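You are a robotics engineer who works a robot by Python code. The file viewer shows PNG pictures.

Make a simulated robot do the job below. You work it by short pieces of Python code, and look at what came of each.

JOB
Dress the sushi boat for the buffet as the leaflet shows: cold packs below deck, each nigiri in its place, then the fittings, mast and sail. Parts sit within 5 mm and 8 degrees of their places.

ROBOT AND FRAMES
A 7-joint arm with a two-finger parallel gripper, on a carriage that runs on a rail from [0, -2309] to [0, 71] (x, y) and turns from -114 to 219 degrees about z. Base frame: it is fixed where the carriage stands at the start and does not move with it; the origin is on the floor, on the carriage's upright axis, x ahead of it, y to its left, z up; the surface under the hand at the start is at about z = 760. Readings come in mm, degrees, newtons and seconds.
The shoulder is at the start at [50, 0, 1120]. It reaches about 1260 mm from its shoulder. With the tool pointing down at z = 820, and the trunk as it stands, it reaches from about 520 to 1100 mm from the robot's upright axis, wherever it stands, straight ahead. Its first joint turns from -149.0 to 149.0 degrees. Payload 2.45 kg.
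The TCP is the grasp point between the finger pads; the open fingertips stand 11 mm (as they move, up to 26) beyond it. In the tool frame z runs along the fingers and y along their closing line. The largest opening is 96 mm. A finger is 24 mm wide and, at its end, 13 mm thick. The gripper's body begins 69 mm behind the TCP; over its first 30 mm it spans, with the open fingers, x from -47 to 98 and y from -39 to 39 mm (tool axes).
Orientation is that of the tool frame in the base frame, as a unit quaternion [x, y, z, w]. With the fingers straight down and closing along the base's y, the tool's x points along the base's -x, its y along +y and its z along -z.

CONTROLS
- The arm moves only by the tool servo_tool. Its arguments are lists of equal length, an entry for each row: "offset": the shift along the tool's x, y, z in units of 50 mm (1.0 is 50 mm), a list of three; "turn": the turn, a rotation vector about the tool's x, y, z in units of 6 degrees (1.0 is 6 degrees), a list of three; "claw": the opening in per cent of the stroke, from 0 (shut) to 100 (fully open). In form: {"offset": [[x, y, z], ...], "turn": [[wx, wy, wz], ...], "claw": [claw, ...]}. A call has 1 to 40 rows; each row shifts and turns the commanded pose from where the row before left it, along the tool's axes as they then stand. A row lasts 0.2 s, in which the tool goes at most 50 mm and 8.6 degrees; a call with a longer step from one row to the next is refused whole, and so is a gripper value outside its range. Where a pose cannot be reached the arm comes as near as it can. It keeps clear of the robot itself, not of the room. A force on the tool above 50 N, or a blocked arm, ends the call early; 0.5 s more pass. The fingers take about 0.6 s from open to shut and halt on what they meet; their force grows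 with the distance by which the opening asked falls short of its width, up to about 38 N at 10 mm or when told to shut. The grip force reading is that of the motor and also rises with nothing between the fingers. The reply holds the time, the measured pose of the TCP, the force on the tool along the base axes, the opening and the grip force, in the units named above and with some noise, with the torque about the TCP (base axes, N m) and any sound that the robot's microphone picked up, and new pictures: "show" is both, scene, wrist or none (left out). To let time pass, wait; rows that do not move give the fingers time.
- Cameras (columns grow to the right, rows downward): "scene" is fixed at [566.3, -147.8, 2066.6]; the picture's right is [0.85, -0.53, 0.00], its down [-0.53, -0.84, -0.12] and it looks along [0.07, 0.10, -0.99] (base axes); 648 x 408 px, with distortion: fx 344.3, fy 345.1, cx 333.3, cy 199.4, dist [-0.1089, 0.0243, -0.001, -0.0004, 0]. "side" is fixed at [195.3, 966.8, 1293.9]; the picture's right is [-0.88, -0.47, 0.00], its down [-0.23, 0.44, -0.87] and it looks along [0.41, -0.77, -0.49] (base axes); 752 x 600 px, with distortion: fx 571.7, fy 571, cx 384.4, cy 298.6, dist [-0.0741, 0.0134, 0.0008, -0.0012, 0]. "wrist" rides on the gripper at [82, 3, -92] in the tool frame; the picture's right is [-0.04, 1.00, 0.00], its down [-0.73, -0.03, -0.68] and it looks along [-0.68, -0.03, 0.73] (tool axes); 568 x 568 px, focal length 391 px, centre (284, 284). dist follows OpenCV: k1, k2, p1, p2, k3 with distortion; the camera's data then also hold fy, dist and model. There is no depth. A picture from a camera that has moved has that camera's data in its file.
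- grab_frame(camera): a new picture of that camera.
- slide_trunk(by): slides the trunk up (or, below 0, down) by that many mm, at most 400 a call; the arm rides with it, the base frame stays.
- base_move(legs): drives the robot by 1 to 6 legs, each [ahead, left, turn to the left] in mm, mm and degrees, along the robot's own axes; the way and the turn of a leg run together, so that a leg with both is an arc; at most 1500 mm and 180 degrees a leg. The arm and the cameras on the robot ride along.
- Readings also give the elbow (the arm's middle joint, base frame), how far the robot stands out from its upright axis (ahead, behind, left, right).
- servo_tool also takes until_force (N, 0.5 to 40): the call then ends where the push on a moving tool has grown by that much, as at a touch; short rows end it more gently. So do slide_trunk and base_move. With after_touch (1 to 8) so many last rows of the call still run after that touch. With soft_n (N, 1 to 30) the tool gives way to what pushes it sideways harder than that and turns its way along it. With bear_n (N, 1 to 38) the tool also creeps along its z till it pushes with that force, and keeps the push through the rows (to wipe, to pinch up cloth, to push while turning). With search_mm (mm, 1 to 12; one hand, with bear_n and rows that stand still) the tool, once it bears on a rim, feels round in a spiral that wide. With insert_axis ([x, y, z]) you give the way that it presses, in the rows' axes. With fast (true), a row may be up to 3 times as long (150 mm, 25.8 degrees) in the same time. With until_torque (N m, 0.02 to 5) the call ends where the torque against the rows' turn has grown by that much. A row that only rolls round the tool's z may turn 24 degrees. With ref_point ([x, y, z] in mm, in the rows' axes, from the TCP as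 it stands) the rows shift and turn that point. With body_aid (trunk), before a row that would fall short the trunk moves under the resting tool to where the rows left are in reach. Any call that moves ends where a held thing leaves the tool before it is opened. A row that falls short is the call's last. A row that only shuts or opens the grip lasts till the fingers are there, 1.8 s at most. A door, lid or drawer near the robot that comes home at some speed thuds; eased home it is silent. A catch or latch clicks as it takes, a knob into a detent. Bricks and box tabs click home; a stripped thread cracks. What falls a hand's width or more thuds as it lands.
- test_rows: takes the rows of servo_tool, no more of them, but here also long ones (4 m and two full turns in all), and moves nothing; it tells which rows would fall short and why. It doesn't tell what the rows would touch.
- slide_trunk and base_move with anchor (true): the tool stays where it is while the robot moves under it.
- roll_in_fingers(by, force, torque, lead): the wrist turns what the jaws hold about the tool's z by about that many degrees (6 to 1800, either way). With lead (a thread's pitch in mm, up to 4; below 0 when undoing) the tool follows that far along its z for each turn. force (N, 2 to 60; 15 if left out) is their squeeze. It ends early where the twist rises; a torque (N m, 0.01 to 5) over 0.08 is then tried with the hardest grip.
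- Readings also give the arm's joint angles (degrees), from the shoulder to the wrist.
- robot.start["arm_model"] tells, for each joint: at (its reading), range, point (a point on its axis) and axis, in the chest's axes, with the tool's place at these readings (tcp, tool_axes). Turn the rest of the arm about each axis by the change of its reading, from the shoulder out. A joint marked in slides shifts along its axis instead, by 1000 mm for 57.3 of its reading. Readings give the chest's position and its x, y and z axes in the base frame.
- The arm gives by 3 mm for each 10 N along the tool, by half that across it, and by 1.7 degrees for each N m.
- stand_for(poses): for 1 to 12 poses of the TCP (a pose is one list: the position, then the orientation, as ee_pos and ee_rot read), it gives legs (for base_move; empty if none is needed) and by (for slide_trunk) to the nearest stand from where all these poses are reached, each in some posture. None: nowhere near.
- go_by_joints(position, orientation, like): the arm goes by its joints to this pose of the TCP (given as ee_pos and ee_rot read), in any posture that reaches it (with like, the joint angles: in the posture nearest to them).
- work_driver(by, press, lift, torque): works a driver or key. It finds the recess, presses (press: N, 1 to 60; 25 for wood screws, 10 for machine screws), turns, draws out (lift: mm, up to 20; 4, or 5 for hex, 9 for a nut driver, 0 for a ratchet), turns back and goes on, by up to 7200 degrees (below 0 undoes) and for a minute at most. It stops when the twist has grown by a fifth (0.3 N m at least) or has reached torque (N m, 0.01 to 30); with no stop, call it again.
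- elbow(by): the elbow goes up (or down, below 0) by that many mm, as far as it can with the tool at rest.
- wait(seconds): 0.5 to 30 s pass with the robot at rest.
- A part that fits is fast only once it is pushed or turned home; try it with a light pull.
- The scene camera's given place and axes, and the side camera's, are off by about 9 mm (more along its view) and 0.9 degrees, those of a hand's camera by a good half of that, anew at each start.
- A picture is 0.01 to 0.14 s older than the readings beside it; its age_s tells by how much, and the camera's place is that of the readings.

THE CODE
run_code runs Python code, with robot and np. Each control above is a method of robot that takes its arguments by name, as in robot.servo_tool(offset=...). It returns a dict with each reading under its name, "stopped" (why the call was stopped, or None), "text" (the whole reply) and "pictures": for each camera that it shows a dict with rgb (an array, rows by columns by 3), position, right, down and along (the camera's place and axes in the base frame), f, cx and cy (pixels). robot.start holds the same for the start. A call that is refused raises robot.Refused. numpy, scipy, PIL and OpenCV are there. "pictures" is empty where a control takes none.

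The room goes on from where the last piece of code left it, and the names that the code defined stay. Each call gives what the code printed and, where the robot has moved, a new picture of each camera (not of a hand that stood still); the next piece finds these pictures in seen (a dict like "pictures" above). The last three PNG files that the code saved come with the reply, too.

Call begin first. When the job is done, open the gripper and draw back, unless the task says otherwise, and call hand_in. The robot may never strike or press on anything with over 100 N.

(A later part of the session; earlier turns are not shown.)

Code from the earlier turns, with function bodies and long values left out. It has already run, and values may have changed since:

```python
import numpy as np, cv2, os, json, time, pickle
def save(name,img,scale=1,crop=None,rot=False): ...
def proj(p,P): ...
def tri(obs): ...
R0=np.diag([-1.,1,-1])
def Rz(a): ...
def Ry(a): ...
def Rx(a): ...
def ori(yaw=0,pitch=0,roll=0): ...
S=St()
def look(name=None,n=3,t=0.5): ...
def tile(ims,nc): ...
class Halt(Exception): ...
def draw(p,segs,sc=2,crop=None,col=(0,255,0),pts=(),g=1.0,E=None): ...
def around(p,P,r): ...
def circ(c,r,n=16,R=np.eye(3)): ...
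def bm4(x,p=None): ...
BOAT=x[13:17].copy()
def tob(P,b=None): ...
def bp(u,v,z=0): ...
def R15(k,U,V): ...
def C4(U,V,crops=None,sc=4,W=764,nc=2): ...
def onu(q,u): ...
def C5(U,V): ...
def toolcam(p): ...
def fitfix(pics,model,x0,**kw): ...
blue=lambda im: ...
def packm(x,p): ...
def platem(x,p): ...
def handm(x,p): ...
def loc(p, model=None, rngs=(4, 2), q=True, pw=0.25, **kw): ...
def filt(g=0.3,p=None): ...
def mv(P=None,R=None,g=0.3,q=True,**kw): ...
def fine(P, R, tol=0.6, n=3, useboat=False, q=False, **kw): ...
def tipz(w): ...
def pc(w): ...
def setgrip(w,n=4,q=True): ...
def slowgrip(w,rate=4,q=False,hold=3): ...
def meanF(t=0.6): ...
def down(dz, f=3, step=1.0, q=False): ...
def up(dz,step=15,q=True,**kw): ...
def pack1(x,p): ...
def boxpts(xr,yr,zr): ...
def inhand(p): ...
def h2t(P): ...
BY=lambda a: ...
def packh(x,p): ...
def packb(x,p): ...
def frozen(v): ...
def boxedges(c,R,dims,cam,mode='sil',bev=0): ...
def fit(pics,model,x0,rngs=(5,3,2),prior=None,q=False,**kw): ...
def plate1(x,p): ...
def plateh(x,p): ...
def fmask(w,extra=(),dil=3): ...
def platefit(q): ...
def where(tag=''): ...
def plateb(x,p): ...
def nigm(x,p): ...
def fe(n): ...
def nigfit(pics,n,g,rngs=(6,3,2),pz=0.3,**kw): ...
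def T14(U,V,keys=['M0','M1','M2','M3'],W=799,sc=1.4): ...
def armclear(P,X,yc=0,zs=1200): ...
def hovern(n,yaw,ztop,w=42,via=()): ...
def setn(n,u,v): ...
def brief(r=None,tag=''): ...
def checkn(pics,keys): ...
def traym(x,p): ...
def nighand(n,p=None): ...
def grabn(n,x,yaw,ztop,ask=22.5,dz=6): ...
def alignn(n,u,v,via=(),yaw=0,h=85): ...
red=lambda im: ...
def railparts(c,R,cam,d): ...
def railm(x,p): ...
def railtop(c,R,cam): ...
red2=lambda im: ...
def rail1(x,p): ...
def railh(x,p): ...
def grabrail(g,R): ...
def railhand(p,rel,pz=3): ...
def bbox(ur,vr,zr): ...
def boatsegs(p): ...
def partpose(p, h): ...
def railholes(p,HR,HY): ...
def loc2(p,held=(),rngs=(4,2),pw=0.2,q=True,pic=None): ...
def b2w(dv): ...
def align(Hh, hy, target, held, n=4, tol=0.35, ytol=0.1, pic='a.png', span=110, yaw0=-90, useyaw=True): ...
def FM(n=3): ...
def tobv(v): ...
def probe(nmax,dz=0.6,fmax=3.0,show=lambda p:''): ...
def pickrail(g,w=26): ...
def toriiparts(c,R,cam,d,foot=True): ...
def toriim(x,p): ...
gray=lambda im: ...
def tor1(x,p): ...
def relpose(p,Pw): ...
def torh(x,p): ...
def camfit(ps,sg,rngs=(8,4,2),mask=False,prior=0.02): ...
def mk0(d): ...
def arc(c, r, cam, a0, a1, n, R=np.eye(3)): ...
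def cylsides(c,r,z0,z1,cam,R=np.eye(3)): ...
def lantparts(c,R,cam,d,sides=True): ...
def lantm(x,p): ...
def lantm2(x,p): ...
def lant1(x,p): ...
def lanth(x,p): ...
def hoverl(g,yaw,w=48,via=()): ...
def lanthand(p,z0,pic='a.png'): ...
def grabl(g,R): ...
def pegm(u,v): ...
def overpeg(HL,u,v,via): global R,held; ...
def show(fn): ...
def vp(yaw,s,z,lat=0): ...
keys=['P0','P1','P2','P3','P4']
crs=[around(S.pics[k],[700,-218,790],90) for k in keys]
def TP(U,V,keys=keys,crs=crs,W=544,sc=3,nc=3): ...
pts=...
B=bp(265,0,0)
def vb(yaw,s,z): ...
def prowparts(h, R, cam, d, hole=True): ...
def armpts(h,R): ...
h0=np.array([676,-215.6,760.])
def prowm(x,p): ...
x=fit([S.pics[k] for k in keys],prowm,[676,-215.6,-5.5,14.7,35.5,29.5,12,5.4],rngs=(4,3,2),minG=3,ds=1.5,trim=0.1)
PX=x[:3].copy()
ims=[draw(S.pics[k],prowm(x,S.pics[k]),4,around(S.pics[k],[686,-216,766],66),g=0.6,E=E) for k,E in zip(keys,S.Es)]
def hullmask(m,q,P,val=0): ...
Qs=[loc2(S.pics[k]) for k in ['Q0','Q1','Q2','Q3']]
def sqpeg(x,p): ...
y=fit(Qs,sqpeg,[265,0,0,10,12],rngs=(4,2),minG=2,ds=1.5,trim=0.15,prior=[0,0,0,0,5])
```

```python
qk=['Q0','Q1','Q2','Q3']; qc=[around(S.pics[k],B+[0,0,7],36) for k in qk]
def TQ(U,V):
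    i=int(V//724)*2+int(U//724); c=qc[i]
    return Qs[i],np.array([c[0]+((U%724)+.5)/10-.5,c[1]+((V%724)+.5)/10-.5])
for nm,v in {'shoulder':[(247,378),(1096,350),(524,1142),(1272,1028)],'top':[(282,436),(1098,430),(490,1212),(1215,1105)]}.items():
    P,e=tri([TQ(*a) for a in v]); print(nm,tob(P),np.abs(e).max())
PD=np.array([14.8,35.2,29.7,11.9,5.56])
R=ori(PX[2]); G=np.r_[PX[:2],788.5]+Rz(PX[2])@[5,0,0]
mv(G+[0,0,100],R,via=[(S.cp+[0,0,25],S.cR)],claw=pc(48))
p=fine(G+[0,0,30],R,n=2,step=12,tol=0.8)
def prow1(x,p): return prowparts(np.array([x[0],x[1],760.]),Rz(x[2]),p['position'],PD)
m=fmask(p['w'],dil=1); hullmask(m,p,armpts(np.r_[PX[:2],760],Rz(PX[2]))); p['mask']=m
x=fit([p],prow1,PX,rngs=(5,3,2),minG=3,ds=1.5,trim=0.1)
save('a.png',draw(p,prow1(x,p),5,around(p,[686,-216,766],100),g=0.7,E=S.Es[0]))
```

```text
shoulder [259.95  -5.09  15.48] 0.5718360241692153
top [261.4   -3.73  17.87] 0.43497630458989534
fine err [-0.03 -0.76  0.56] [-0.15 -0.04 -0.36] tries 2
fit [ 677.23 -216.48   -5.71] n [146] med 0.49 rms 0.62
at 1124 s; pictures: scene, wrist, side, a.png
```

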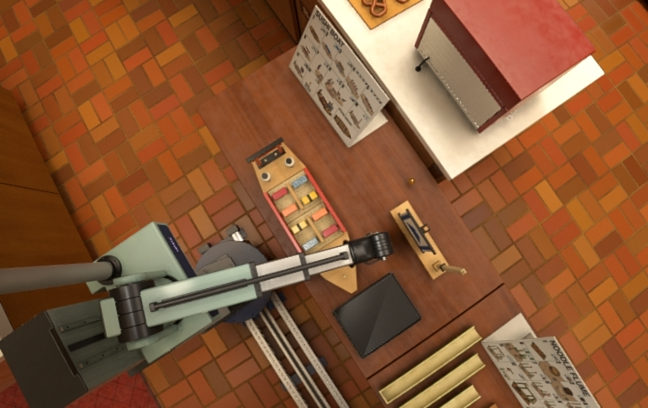

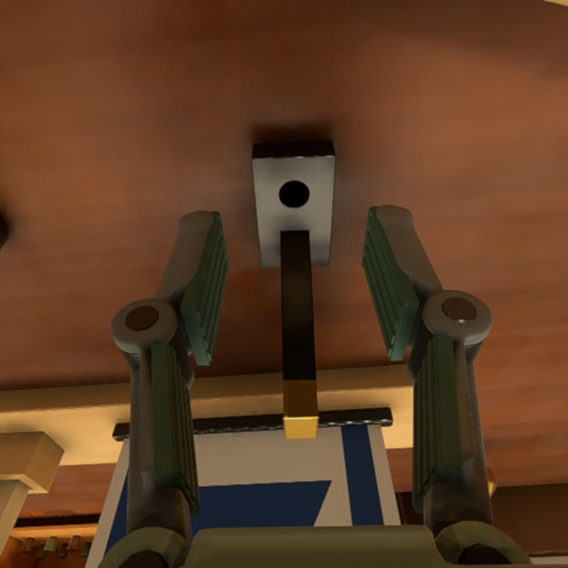

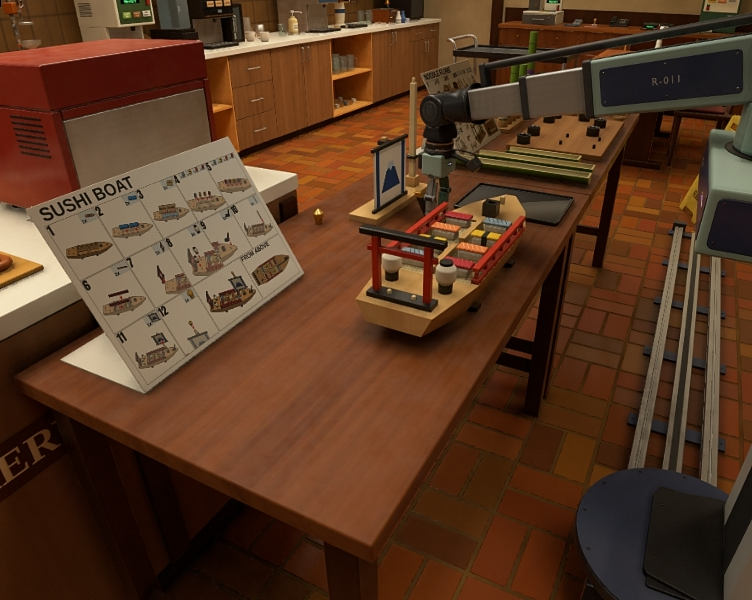

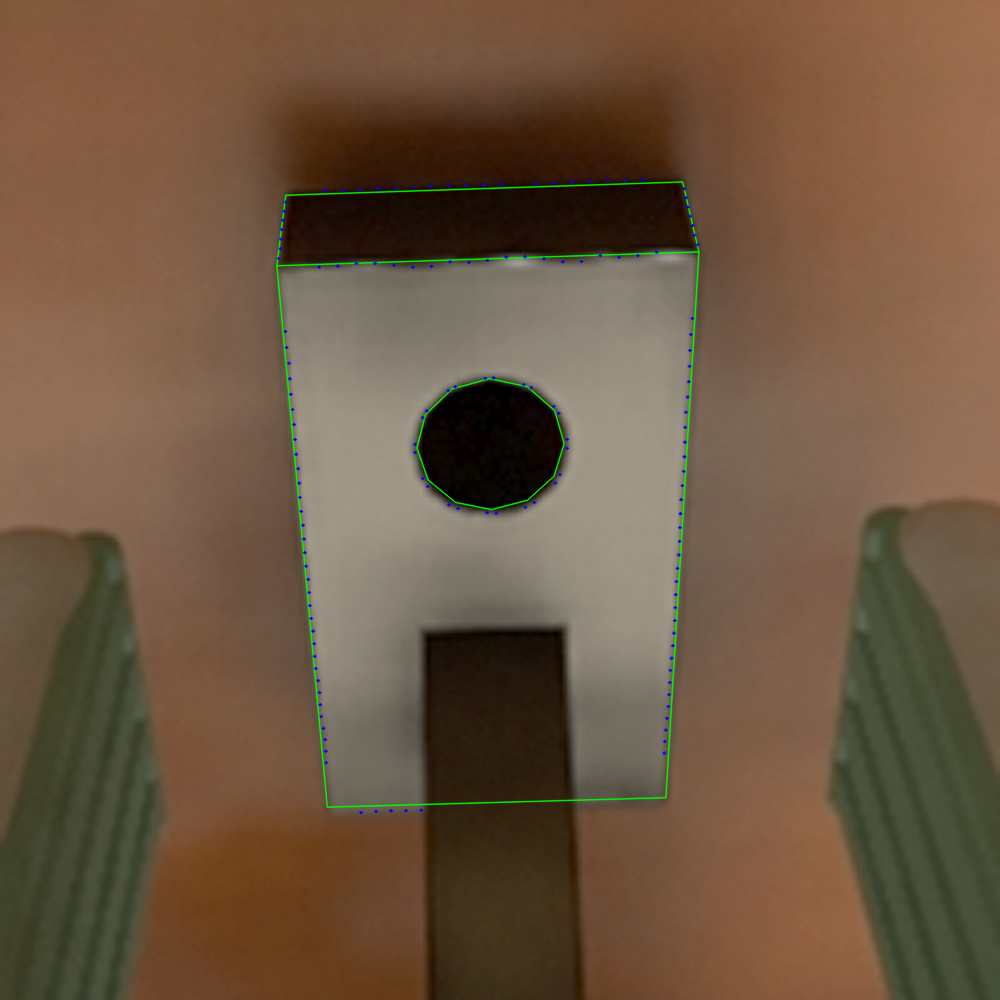

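```python
def prowh(x,p): return prowparts(np.array(x[:3]),Rz(x[3])@Ry(x[4])@Rx(x[5]),p['position'],PD)
def prowhand(p,x0,prior=[0,0,0,0,1,1],pic='a.png'):
    q=inhand(p); m=fmask(p['w'],dil=1); hullmask(m,q,armpts(np.array(x0[:3]),Rz(x0[3]))); q['mask']=m
    x=fit([q],prowh,x0,rngs=(5,3,2),minG=3,ds=1.2,trim=0.1,prior=prior)
    save(pic,draw(q,prowh(x,q),5,around(q,np.array(x[:3])+[10,0,6],110),g=0.7,E=S.Es[0])); return x
r0=relpose(p,[x[0],x[1],760]); print(r0)
xh=prowhand(p,np.r_[r0,0,0,0])
G=np.r_[x[:2],788.8]+Rz(x[2])@[5,0,0]; R=ori(x[2])
mv(G+[0,0,10],R,step=5); p=look(); xh=prowhand(p,np.r_[relpose(p,[x[0],x[1],760]),0,0,0]); print(p['T'])
dz=-xh[2]-28.8; print('dz',dz)
mv(S.cp+Rz(x[2])@[0,xh[1],0],S.cR,g=0,chk=False)
r=down(min(dz,12),f=4,step=1.5)
p=look(); xh=prowhand(p,np.r_[xh[0],0,-28.8,0,0,0]); print(p['T'])
```

```text
[ -4.01   0.2  -59.06]
fit [ -4.     0.18 -60.25   0.07   2.17  -0.1 ] n [172] med 0.13 rms 0.51
fit [ -5.31   0.3  -39.31   0.12   2.31   0.07] n [170] med 0.18 rms 0.64
[ 682.3  -216.76  797.39]
dz 10.510777709906119
 t 1128.9 pos [682.6, -216.7, 786.9] ypr [-5.73  0.01 -0.11] F [0.2, -0.8, 0.3] M [-0.03, 0.0, -0.01] w 47.3 gf 0.1 stop 
fit [ -6.03   0.89 -28.73   0.1    2.49   0.26] n [160] med 0.1 rms 0.49
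[ 682.16 -216.9   786.54]
at 1129 s; pictures: scene, wrist, side, a.png
```

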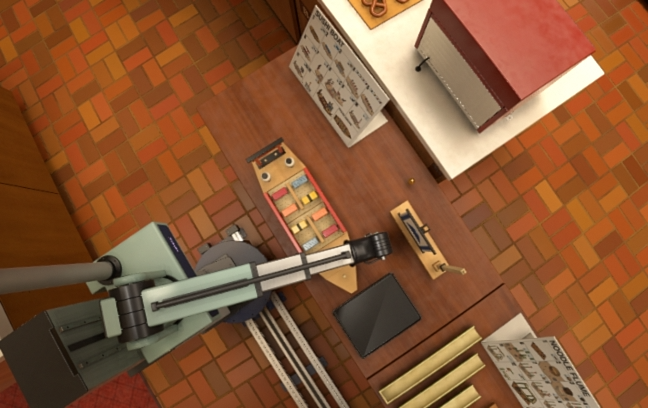

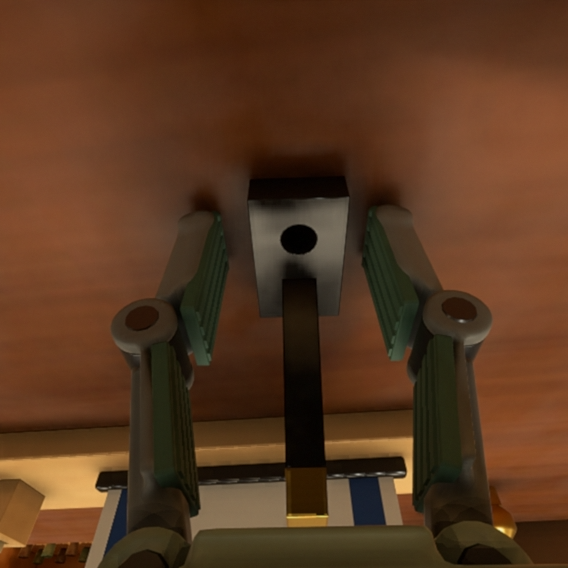

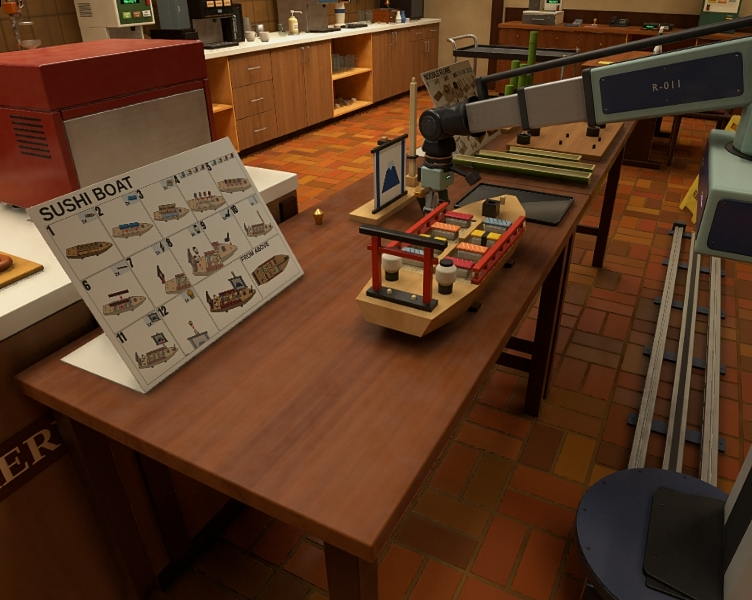

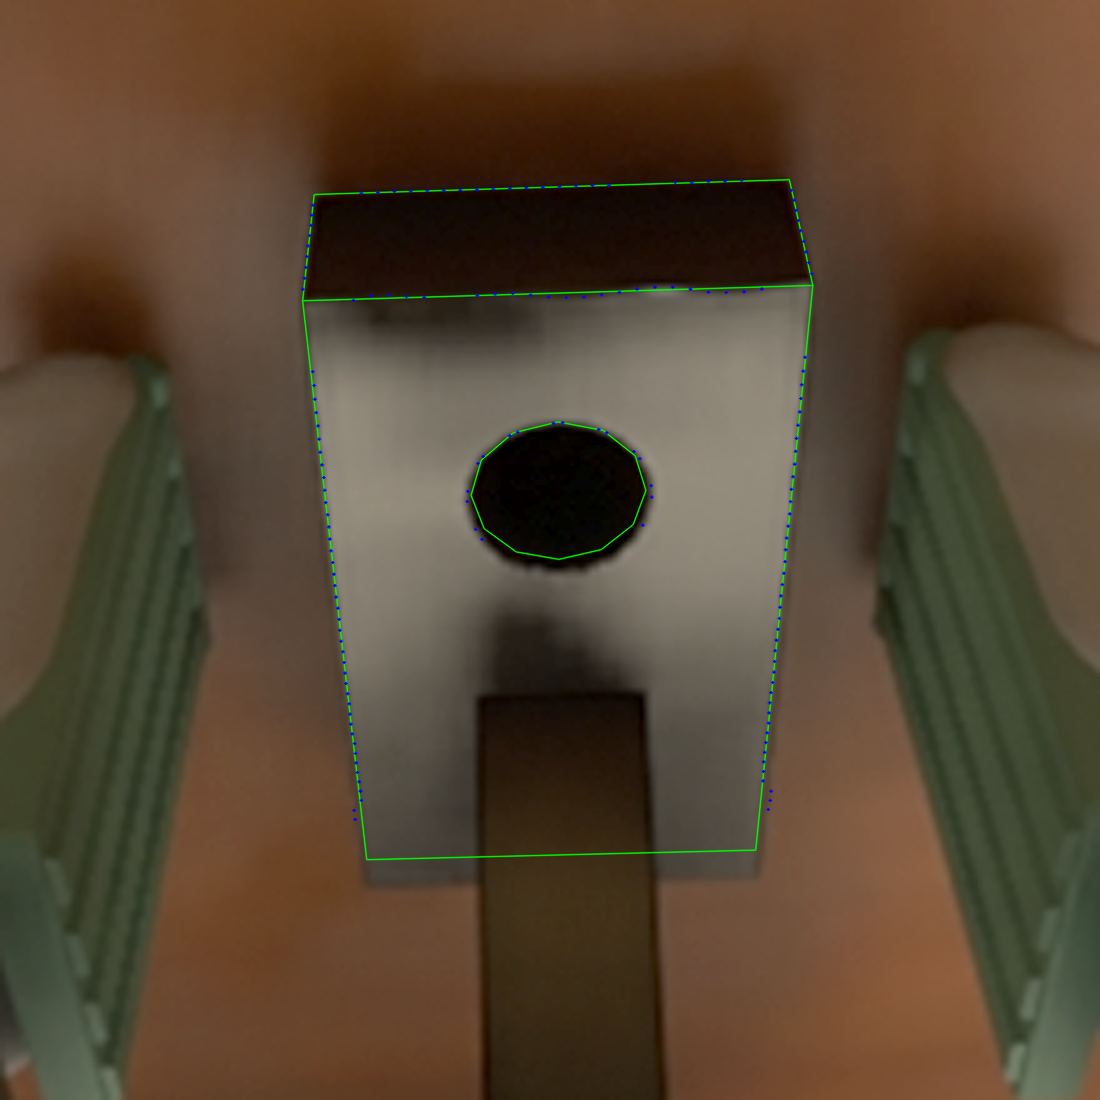

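```python
mv(S.cp+Rz(x[2])@[0,0.6,1.6],S.cR,g=0,chk=False); pa=look('PG0'); print(pa['T'])
slowgrip(36,rate=4.5,hold=1,q=True); r=slowgrip(21,rate=2); pb=look('PG1'); print(pb['T'])
if not 26<r['grip_width']<32: raise Halt('grip?')
up(8,step=2); up(50); pc_=look('PG2',n=5); brief()
def prowh2(x,p): return prowparts(np.array(x[:3]),Rz(x[3]),p['position'],x[4:9])
ims=[]
for p in (pa,pb,pc_):
    q=inhand(p); m=fmask(p['w'],dil=1); hullmask(m,q,armpts(np.array([-5.5,0,-28.5]),np.eye(3))); q['mask']=m
    z0=760-(pa['T'][2]+pb['T'][2])/2
    xx=fit([q],prowh2,[-5.5,0,z0,0,15,35,30,12,5.7],rngs=(6,3,2),minG=3,ds=1.2,trim=0.1,prior=[0,0,0.5,0,1,1,1,2,0])
    ims.append(draw(q,prowh2(xx,q),3,around(q,[5,0,-22],90),g=0.7,E=S.Es[0]))
save('a.png',tile(ims,3))
```

```text
[ 682.25 -216.13  788.85]
 t 1134.3 pos [682.6, -215.3, 788.6] ypr [-5.62  0.21  0.35] F [0.4, 0.7, 0.7] M [0.03, 0.0, 0.0] w 30.0 gf 29.0 stop 
    > mean force: [0.17, -0.03, 0.13]
[ 682.48 -215.92  788.45]
 t 1137.8 pos [681.5, -214.3, 846.7] ypr [-5.62  0.21  0.35] F [-0.1, -0.6, -1.1] M [0.01, 0.0, 0.01] w 30.0 gf 29.9 stop 
    > mean force: [-0.31, 0.14, -0.26]
fit [ -6.32  -0.27 -28.53   0.    14.66  35.31  28.99  12.48   5.79] n [178] med 0.24 rms 0.45
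fit [ -6.84  -0.29 -28.7    0.31  14.47  35.09  29.36  12.85   5.78] n [104] med 0.13 rms 0.42
fit [ -7.05  -0.33 -28.72   0.17  14.15  35.1   29.15  12.98   5.86] n [115] med 0.26 rms 0.55
at 1138 s; pictures: scene, wrist, side, a.png
```

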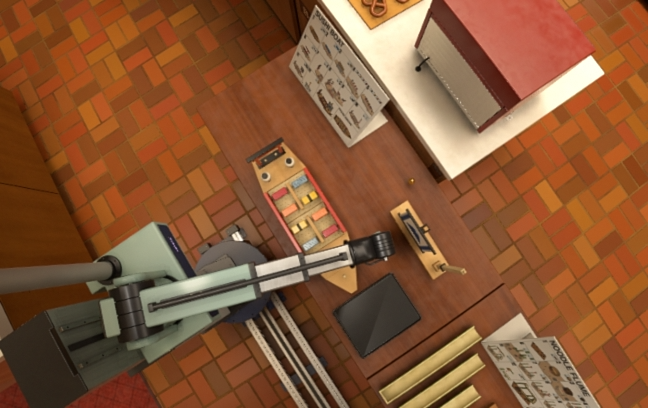

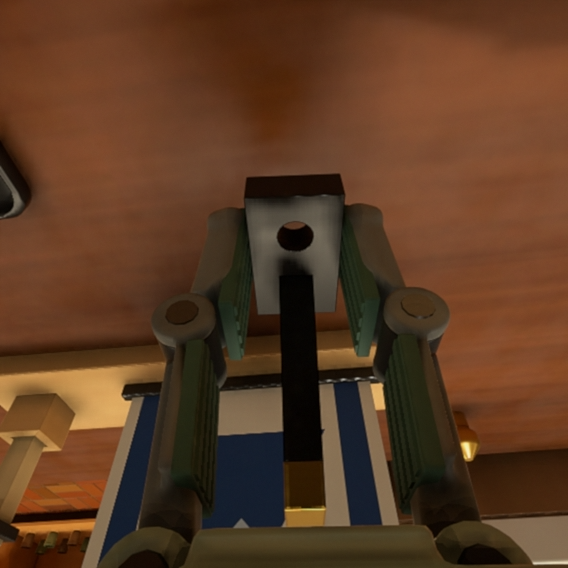

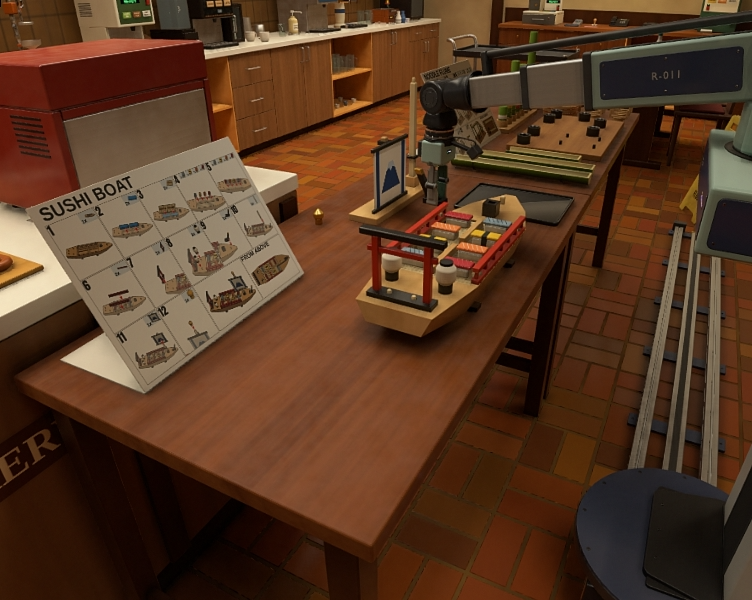

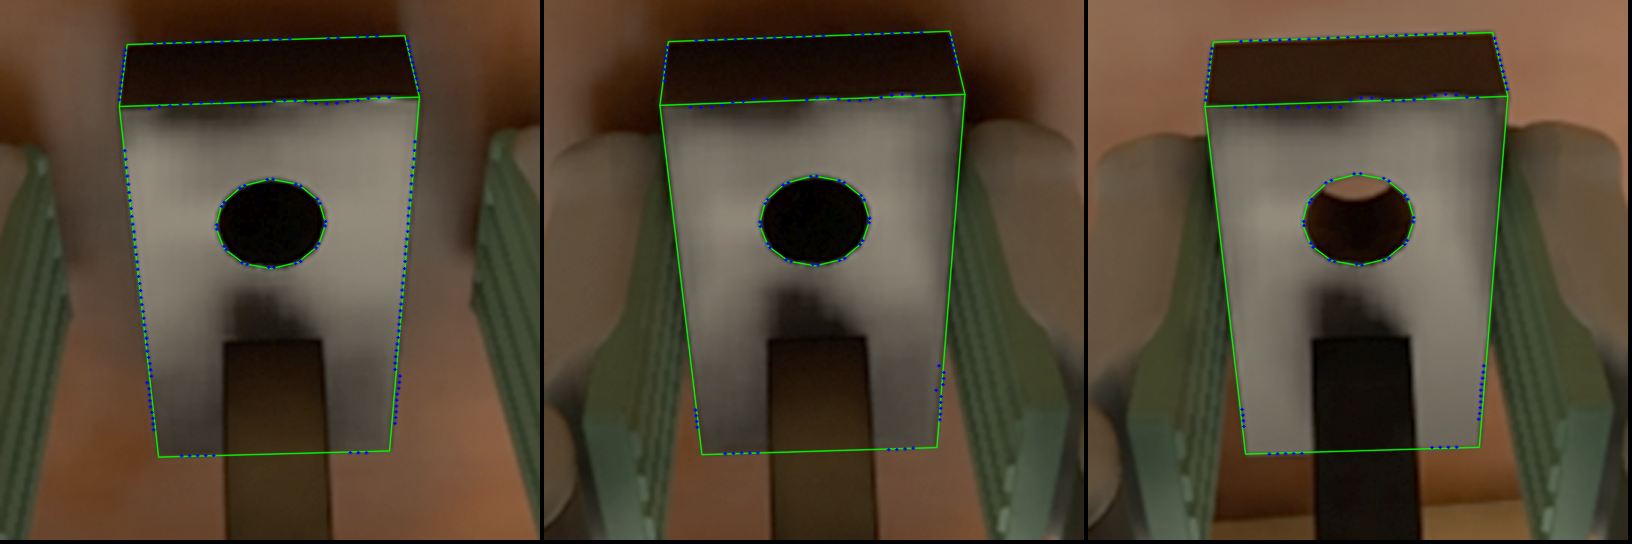

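```python
HP=np.array([-6.55,-0.3,-28.6]); HY=0.2
def h2tp(P): return np.array(P)@R0
held=[h2tp([HP+[a,b,c] for a in(-16,36) for b in(-16,16) for c in(-1,13)]),h2tp(armpts(HP,np.eye(3)))]
R=BY(-90-HY); t=bp(265,0,0)-R@R0.T@HP
mv(t+[0,0,70],R,via=[(np.array([681,-215,935.]),S.cR),(np.array([600,-240,935.]),ori(-60))],step=20,astep=6)
mv(t+[0,0,40],R,step=8)
p=loc2(look(),held,q=False,pic='a.png',rngs=(6,3,2)); print(partpose(p,HP))
m=fmask(p['w'],held,dil=1); p['mask']=m
def sqp2(x,p): return sqpeg([x[0],x[1],0,9.95,15],p)
y=fit([p],sqp2,[265,0],rngs=(4,2),minG=2,ds=1,trim=0.15)
save('b.png',draw(p,sqp2(y,p),8,around(p,B+[0,0,7],60),E=S.Es[0])); brief()
```

```text
loc d [ 1.    0.81 -0.19 -0.01 -0.11 -0.78] n 52 med 0.07
[265.45   0.03  40.07]
fit [265.11  -0.25] n [37] med 0.23 rms 0.68
 t 1145.4 pos [534.8, -258.3, 898.4] ypr [-90.81  -0.24   0.08] F [-0.2, 0.8, 0.7] M [-0.02, -0.02, 0.0] w 30.0 gf 30.0 stop 
    > mean force: [0.49, -0.12, -0.05]
at 1145 s; pictures: scene, wrist, side, a.png, b.png
```

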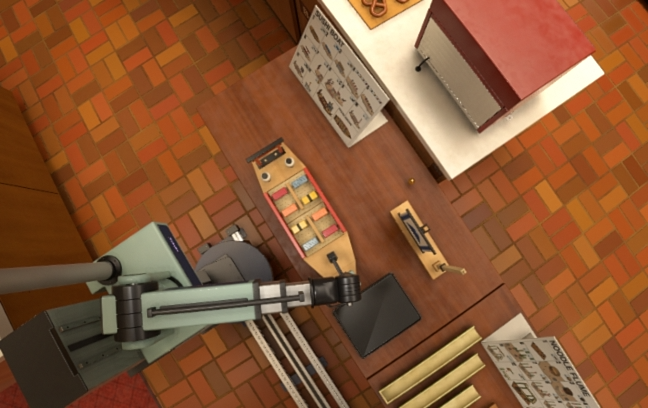

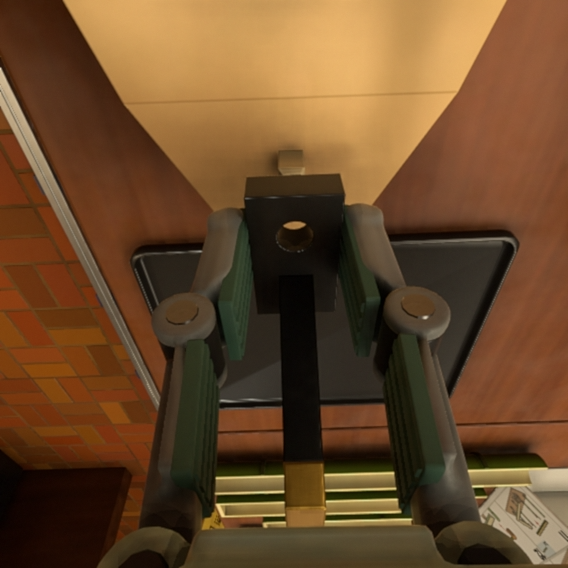

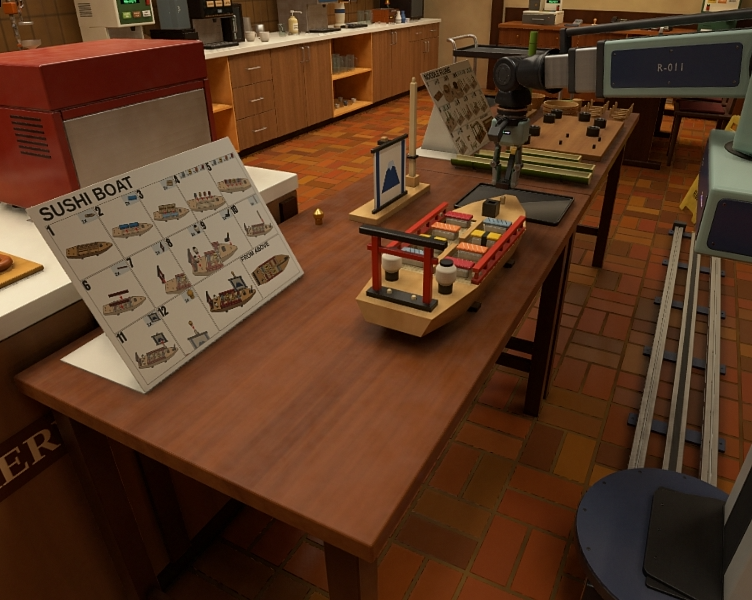

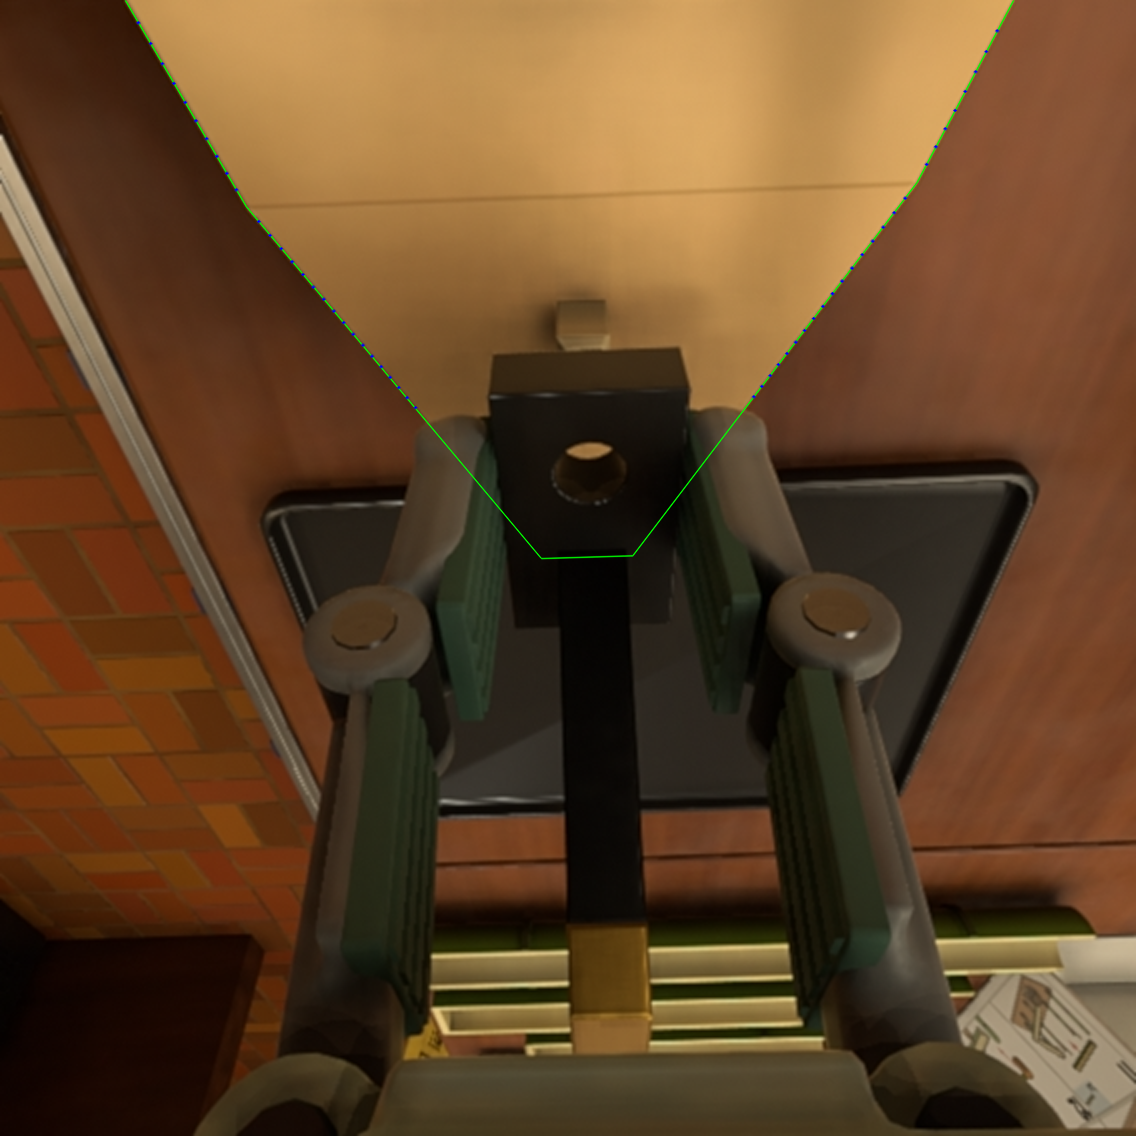

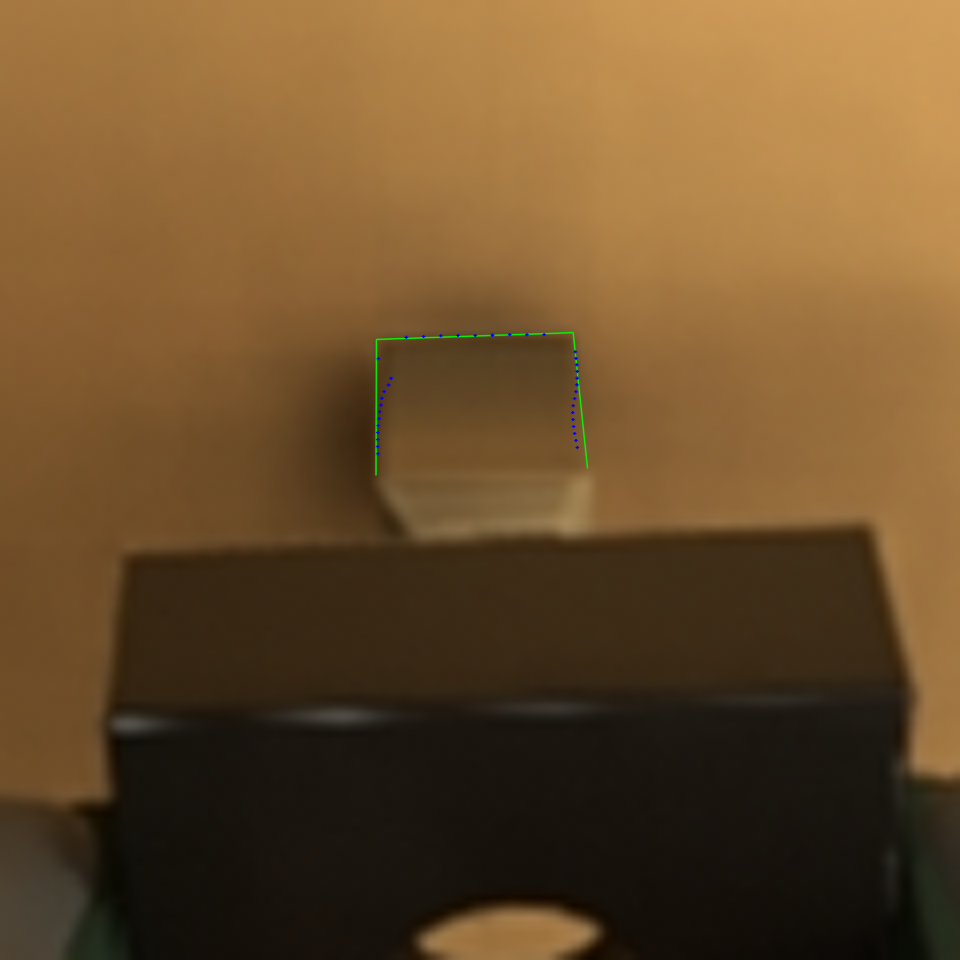

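```python
mv(S.cp+[0,0,-18],S.cR,g=0,step=5)
p=align(HP,HY,np.array([265,0,21.]),held,n=5,yaw0=-90,tol=0.4,ytol=0.5)
F0,M0=FM(); p,hit=probe(14,show=lambda p:partpose(p,HP)); print(hit)
p=look(n=3); save('a.png',draw(p,[],8,around(p,p['T']+p['TR']@R0.T@(HP+[0,0,8]),70),g=0.6))
```

```text
err [0.28 1.01 1.06] yaw 0.15 tilt [-0.19  0.13] d [ 0.3   0.42 -0.22] 52
 err [-0.38  0.16  0.09] yaw -0.34 tilt [-0.12  0.15] d [0.32 0.57 0.01] 51
0 F(u,v,z) [-0.49  0.    0.08] M [-0.047  0.008  0.028] [264.63   0.17  21.1 ]
1 F(u,v,z) [-0.07 -0.22 -0.09] M [-0.007 -0.027  0.003] [264.97   0.24  19.8 ]
2 F(u,v,z) [-0.09  0.11 -0.34] M [-0.027  0.013  0.013] [264.53  -0.46  19.03]
3 F(u,v,z) [-0.61 -0.02  0.14] M [-0.012  0.003  0.033] [264.51  -0.48  19.02]
4 F(u,v,z) [ 0.13  0.11 -0.13] M [-0.012  0.018  0.008] [264.45  -0.34  18.03]
5 F(u,v,z) [-0.21 -0.02 -0.09] M [0.003 0.008 0.003] [264.33  -0.38  17.08]
6 F(u,v,z) [ 0.13 -0.02  0.11] M [-0.027 -0.007  0.013] [264.35  -0.38  17.07]
7 F(u,v,z) [-0.33 -0.17 -0.15] M [-0.002 -0.002  0.018] [264.51  -0.33  15.9 ]
8 F(u,v,z) [-0.01 -0.26 -0.32] M [ 0.018  0.013 -0.002] [264.51  -0.33  15.89]
9 F(u,v,z) [ 0.13 -0.03 -0.07] M [0.008 0.023 0.018] [264.43  -0.3   14.9 ]
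10 F(u,v,z) [-0.01  0.08 -0.22] M [-0.042 -0.002  0.028] [264.45  -0.32  14.88]
11 F(u,v,z) [ 0.05 -0.05 -0.17] M [-0.022  0.003  0.023] [264.42  -0.36  13.84]
12 F(u,v,z) [-0.04 -0.14 -0.05] M [0.013 0.003 0.008] [264.27  -0.34  12.88]
13 F(u,v,z) [ 0.15  0.14 -0.18] M [-0.012 -0.007  0.023] [264.42  -0.31  11.67]
False
at 1171 s; pictures: scene, wrist, side, a.png
```

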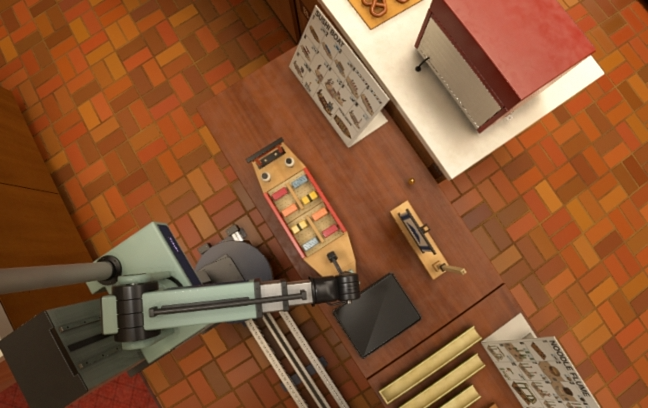

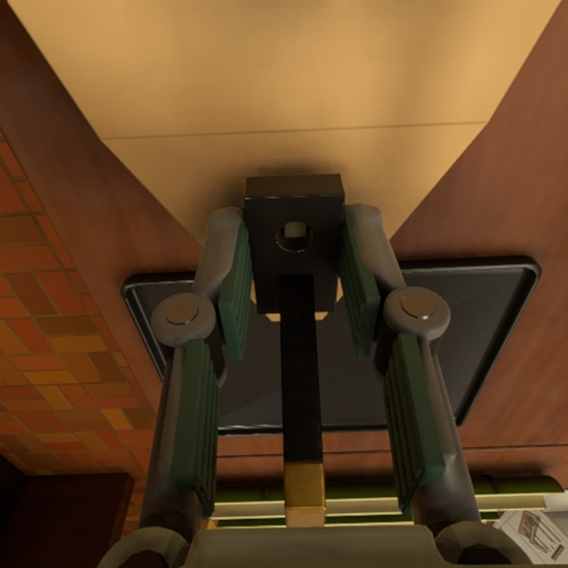

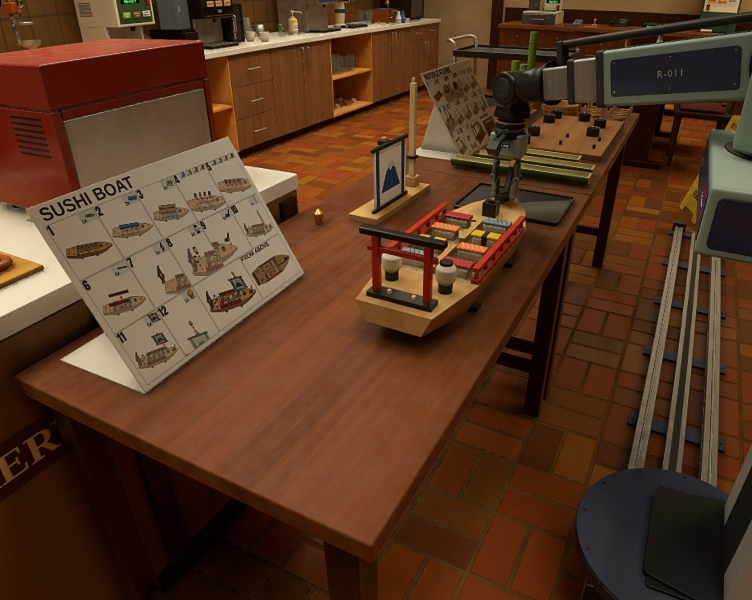

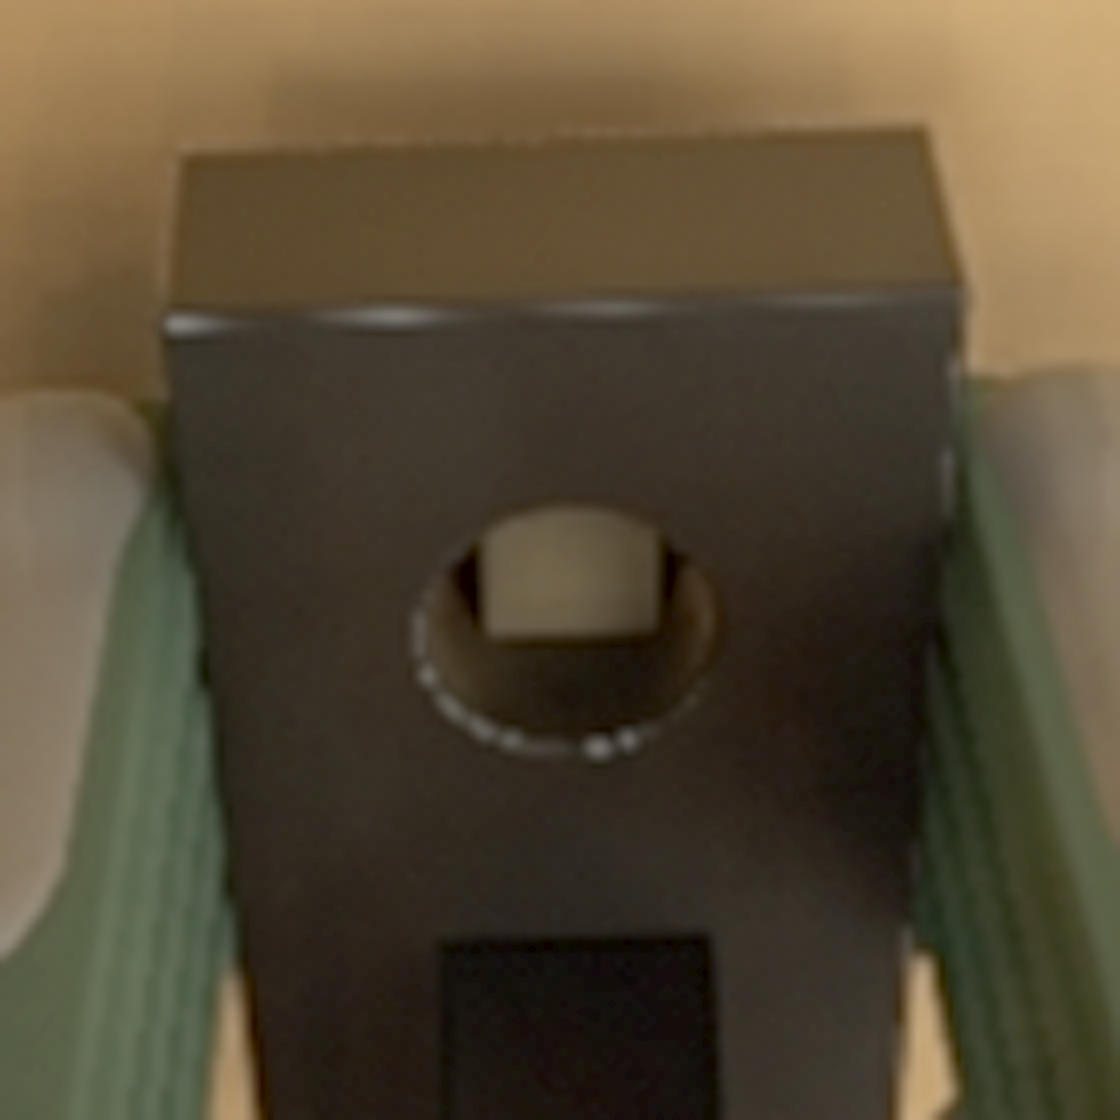

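```python
down(15,f=3,step=0.7); F,M=FM(); p=loc2(look(n=2),held); c=partpose(p,HP); print(tobv(F-F0),M-M0,c)
if c[2]<2:
    slowgrip(48,rate=3); held=()
    up(25,step=6); pa=look('PA1'); brief()
    up(85,step=15); pb=look('PA2'); brief()
    ims=[]
    for p_ in (pa,pb):
        S.occ.append(bbox([249,301],[-16,16],[0,13])); S.occ.append(armpts(bp(265,0,0),Rz(BOAT[2]-90)))
        p_=loc2(p_); S.occ=S.occ[:-2]
        m=fmask(p_['w'],dil=1); hullmask(m,p_,armpts(bp(265,0,0),Rz(BOAT[2]-90))); hullmask(m,p_,bbox([258,272],[-7,7],[10,19])); p_['mask']=m
        def prowb(x,p): return prowparts(bp(*x[:3]),Rz(BOAT[2]-90+x[3]),p['position'],[14.8,35.2,29.5,12.2,5.8],hole=False)
        xx=fit([p_],prowb,[265,0,0,0],rngs=(4,2),minG=3,ds=1.5,trim=0.1)
        ims.append(draw(p_,prowb(xx,p_),3,around(p_,bp(275,0,6),120),g=0.8))
    S.occ.append(bbox([249,301],[-16,16],[0,13])); S.occ.append(armpts(bp(265,0,0),Rz(BOAT[2]-90)))
    save('a.png',tile(ims,2))
```

```text
t 1175.1 pos [535.1, -258.1, 859.6] ypr [-91.3   -0.16   0.16] F [0.6, -0.1, 0.5] M [-0.04, 0.01, -0.02] w 30.0 gf 29.8 stop stopped in row 19: the force on the tool changed by as much as was ask
[0.07 0.06 0.56] [-0.01  0.    0.02] [265.41  -0.14   1.35]
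 t 1180.1 pos [535.2, -258.1, 859.6] ypr [-91.3   -0.16   0.16] F [1.0, -0.3, -0.1] M [-0.03, -0.03, 0.0] w 47.6 gf 0.0 stop 
    > mean force: [0.03, 0.11, 0.12]
 t 1182.1 pos [534.8, -257.8, 883.9] ypr [-91.3   -0.16   0.16] F [-0.5, -0.3, -0.1] M [0.0, 0.0, 0.02] w 47.6 gf 0.0 stop 
    > mean force: [0.45, 0.35, -0.22]
 t 1184.2 pos [535.9, -257.7, 970.3] ypr [-91.3   -0.16   0.16] F [-0.3, 0.3, 0.0] M [0.0, 0.01, 0.0] w 47.6 gf 0.0 stop 
    > mean force: [-0.31, 0.02, -0.11]
fit [265.42  -0.1    0.84  -0.47] n [117] med 0.13 rms 0.32
fit [265.17  -0.11   1.36  -0.5 ] n [127] med 0.1 rms 0.34
at 1184 s; pictures: scene, wrist, side, a.png
```

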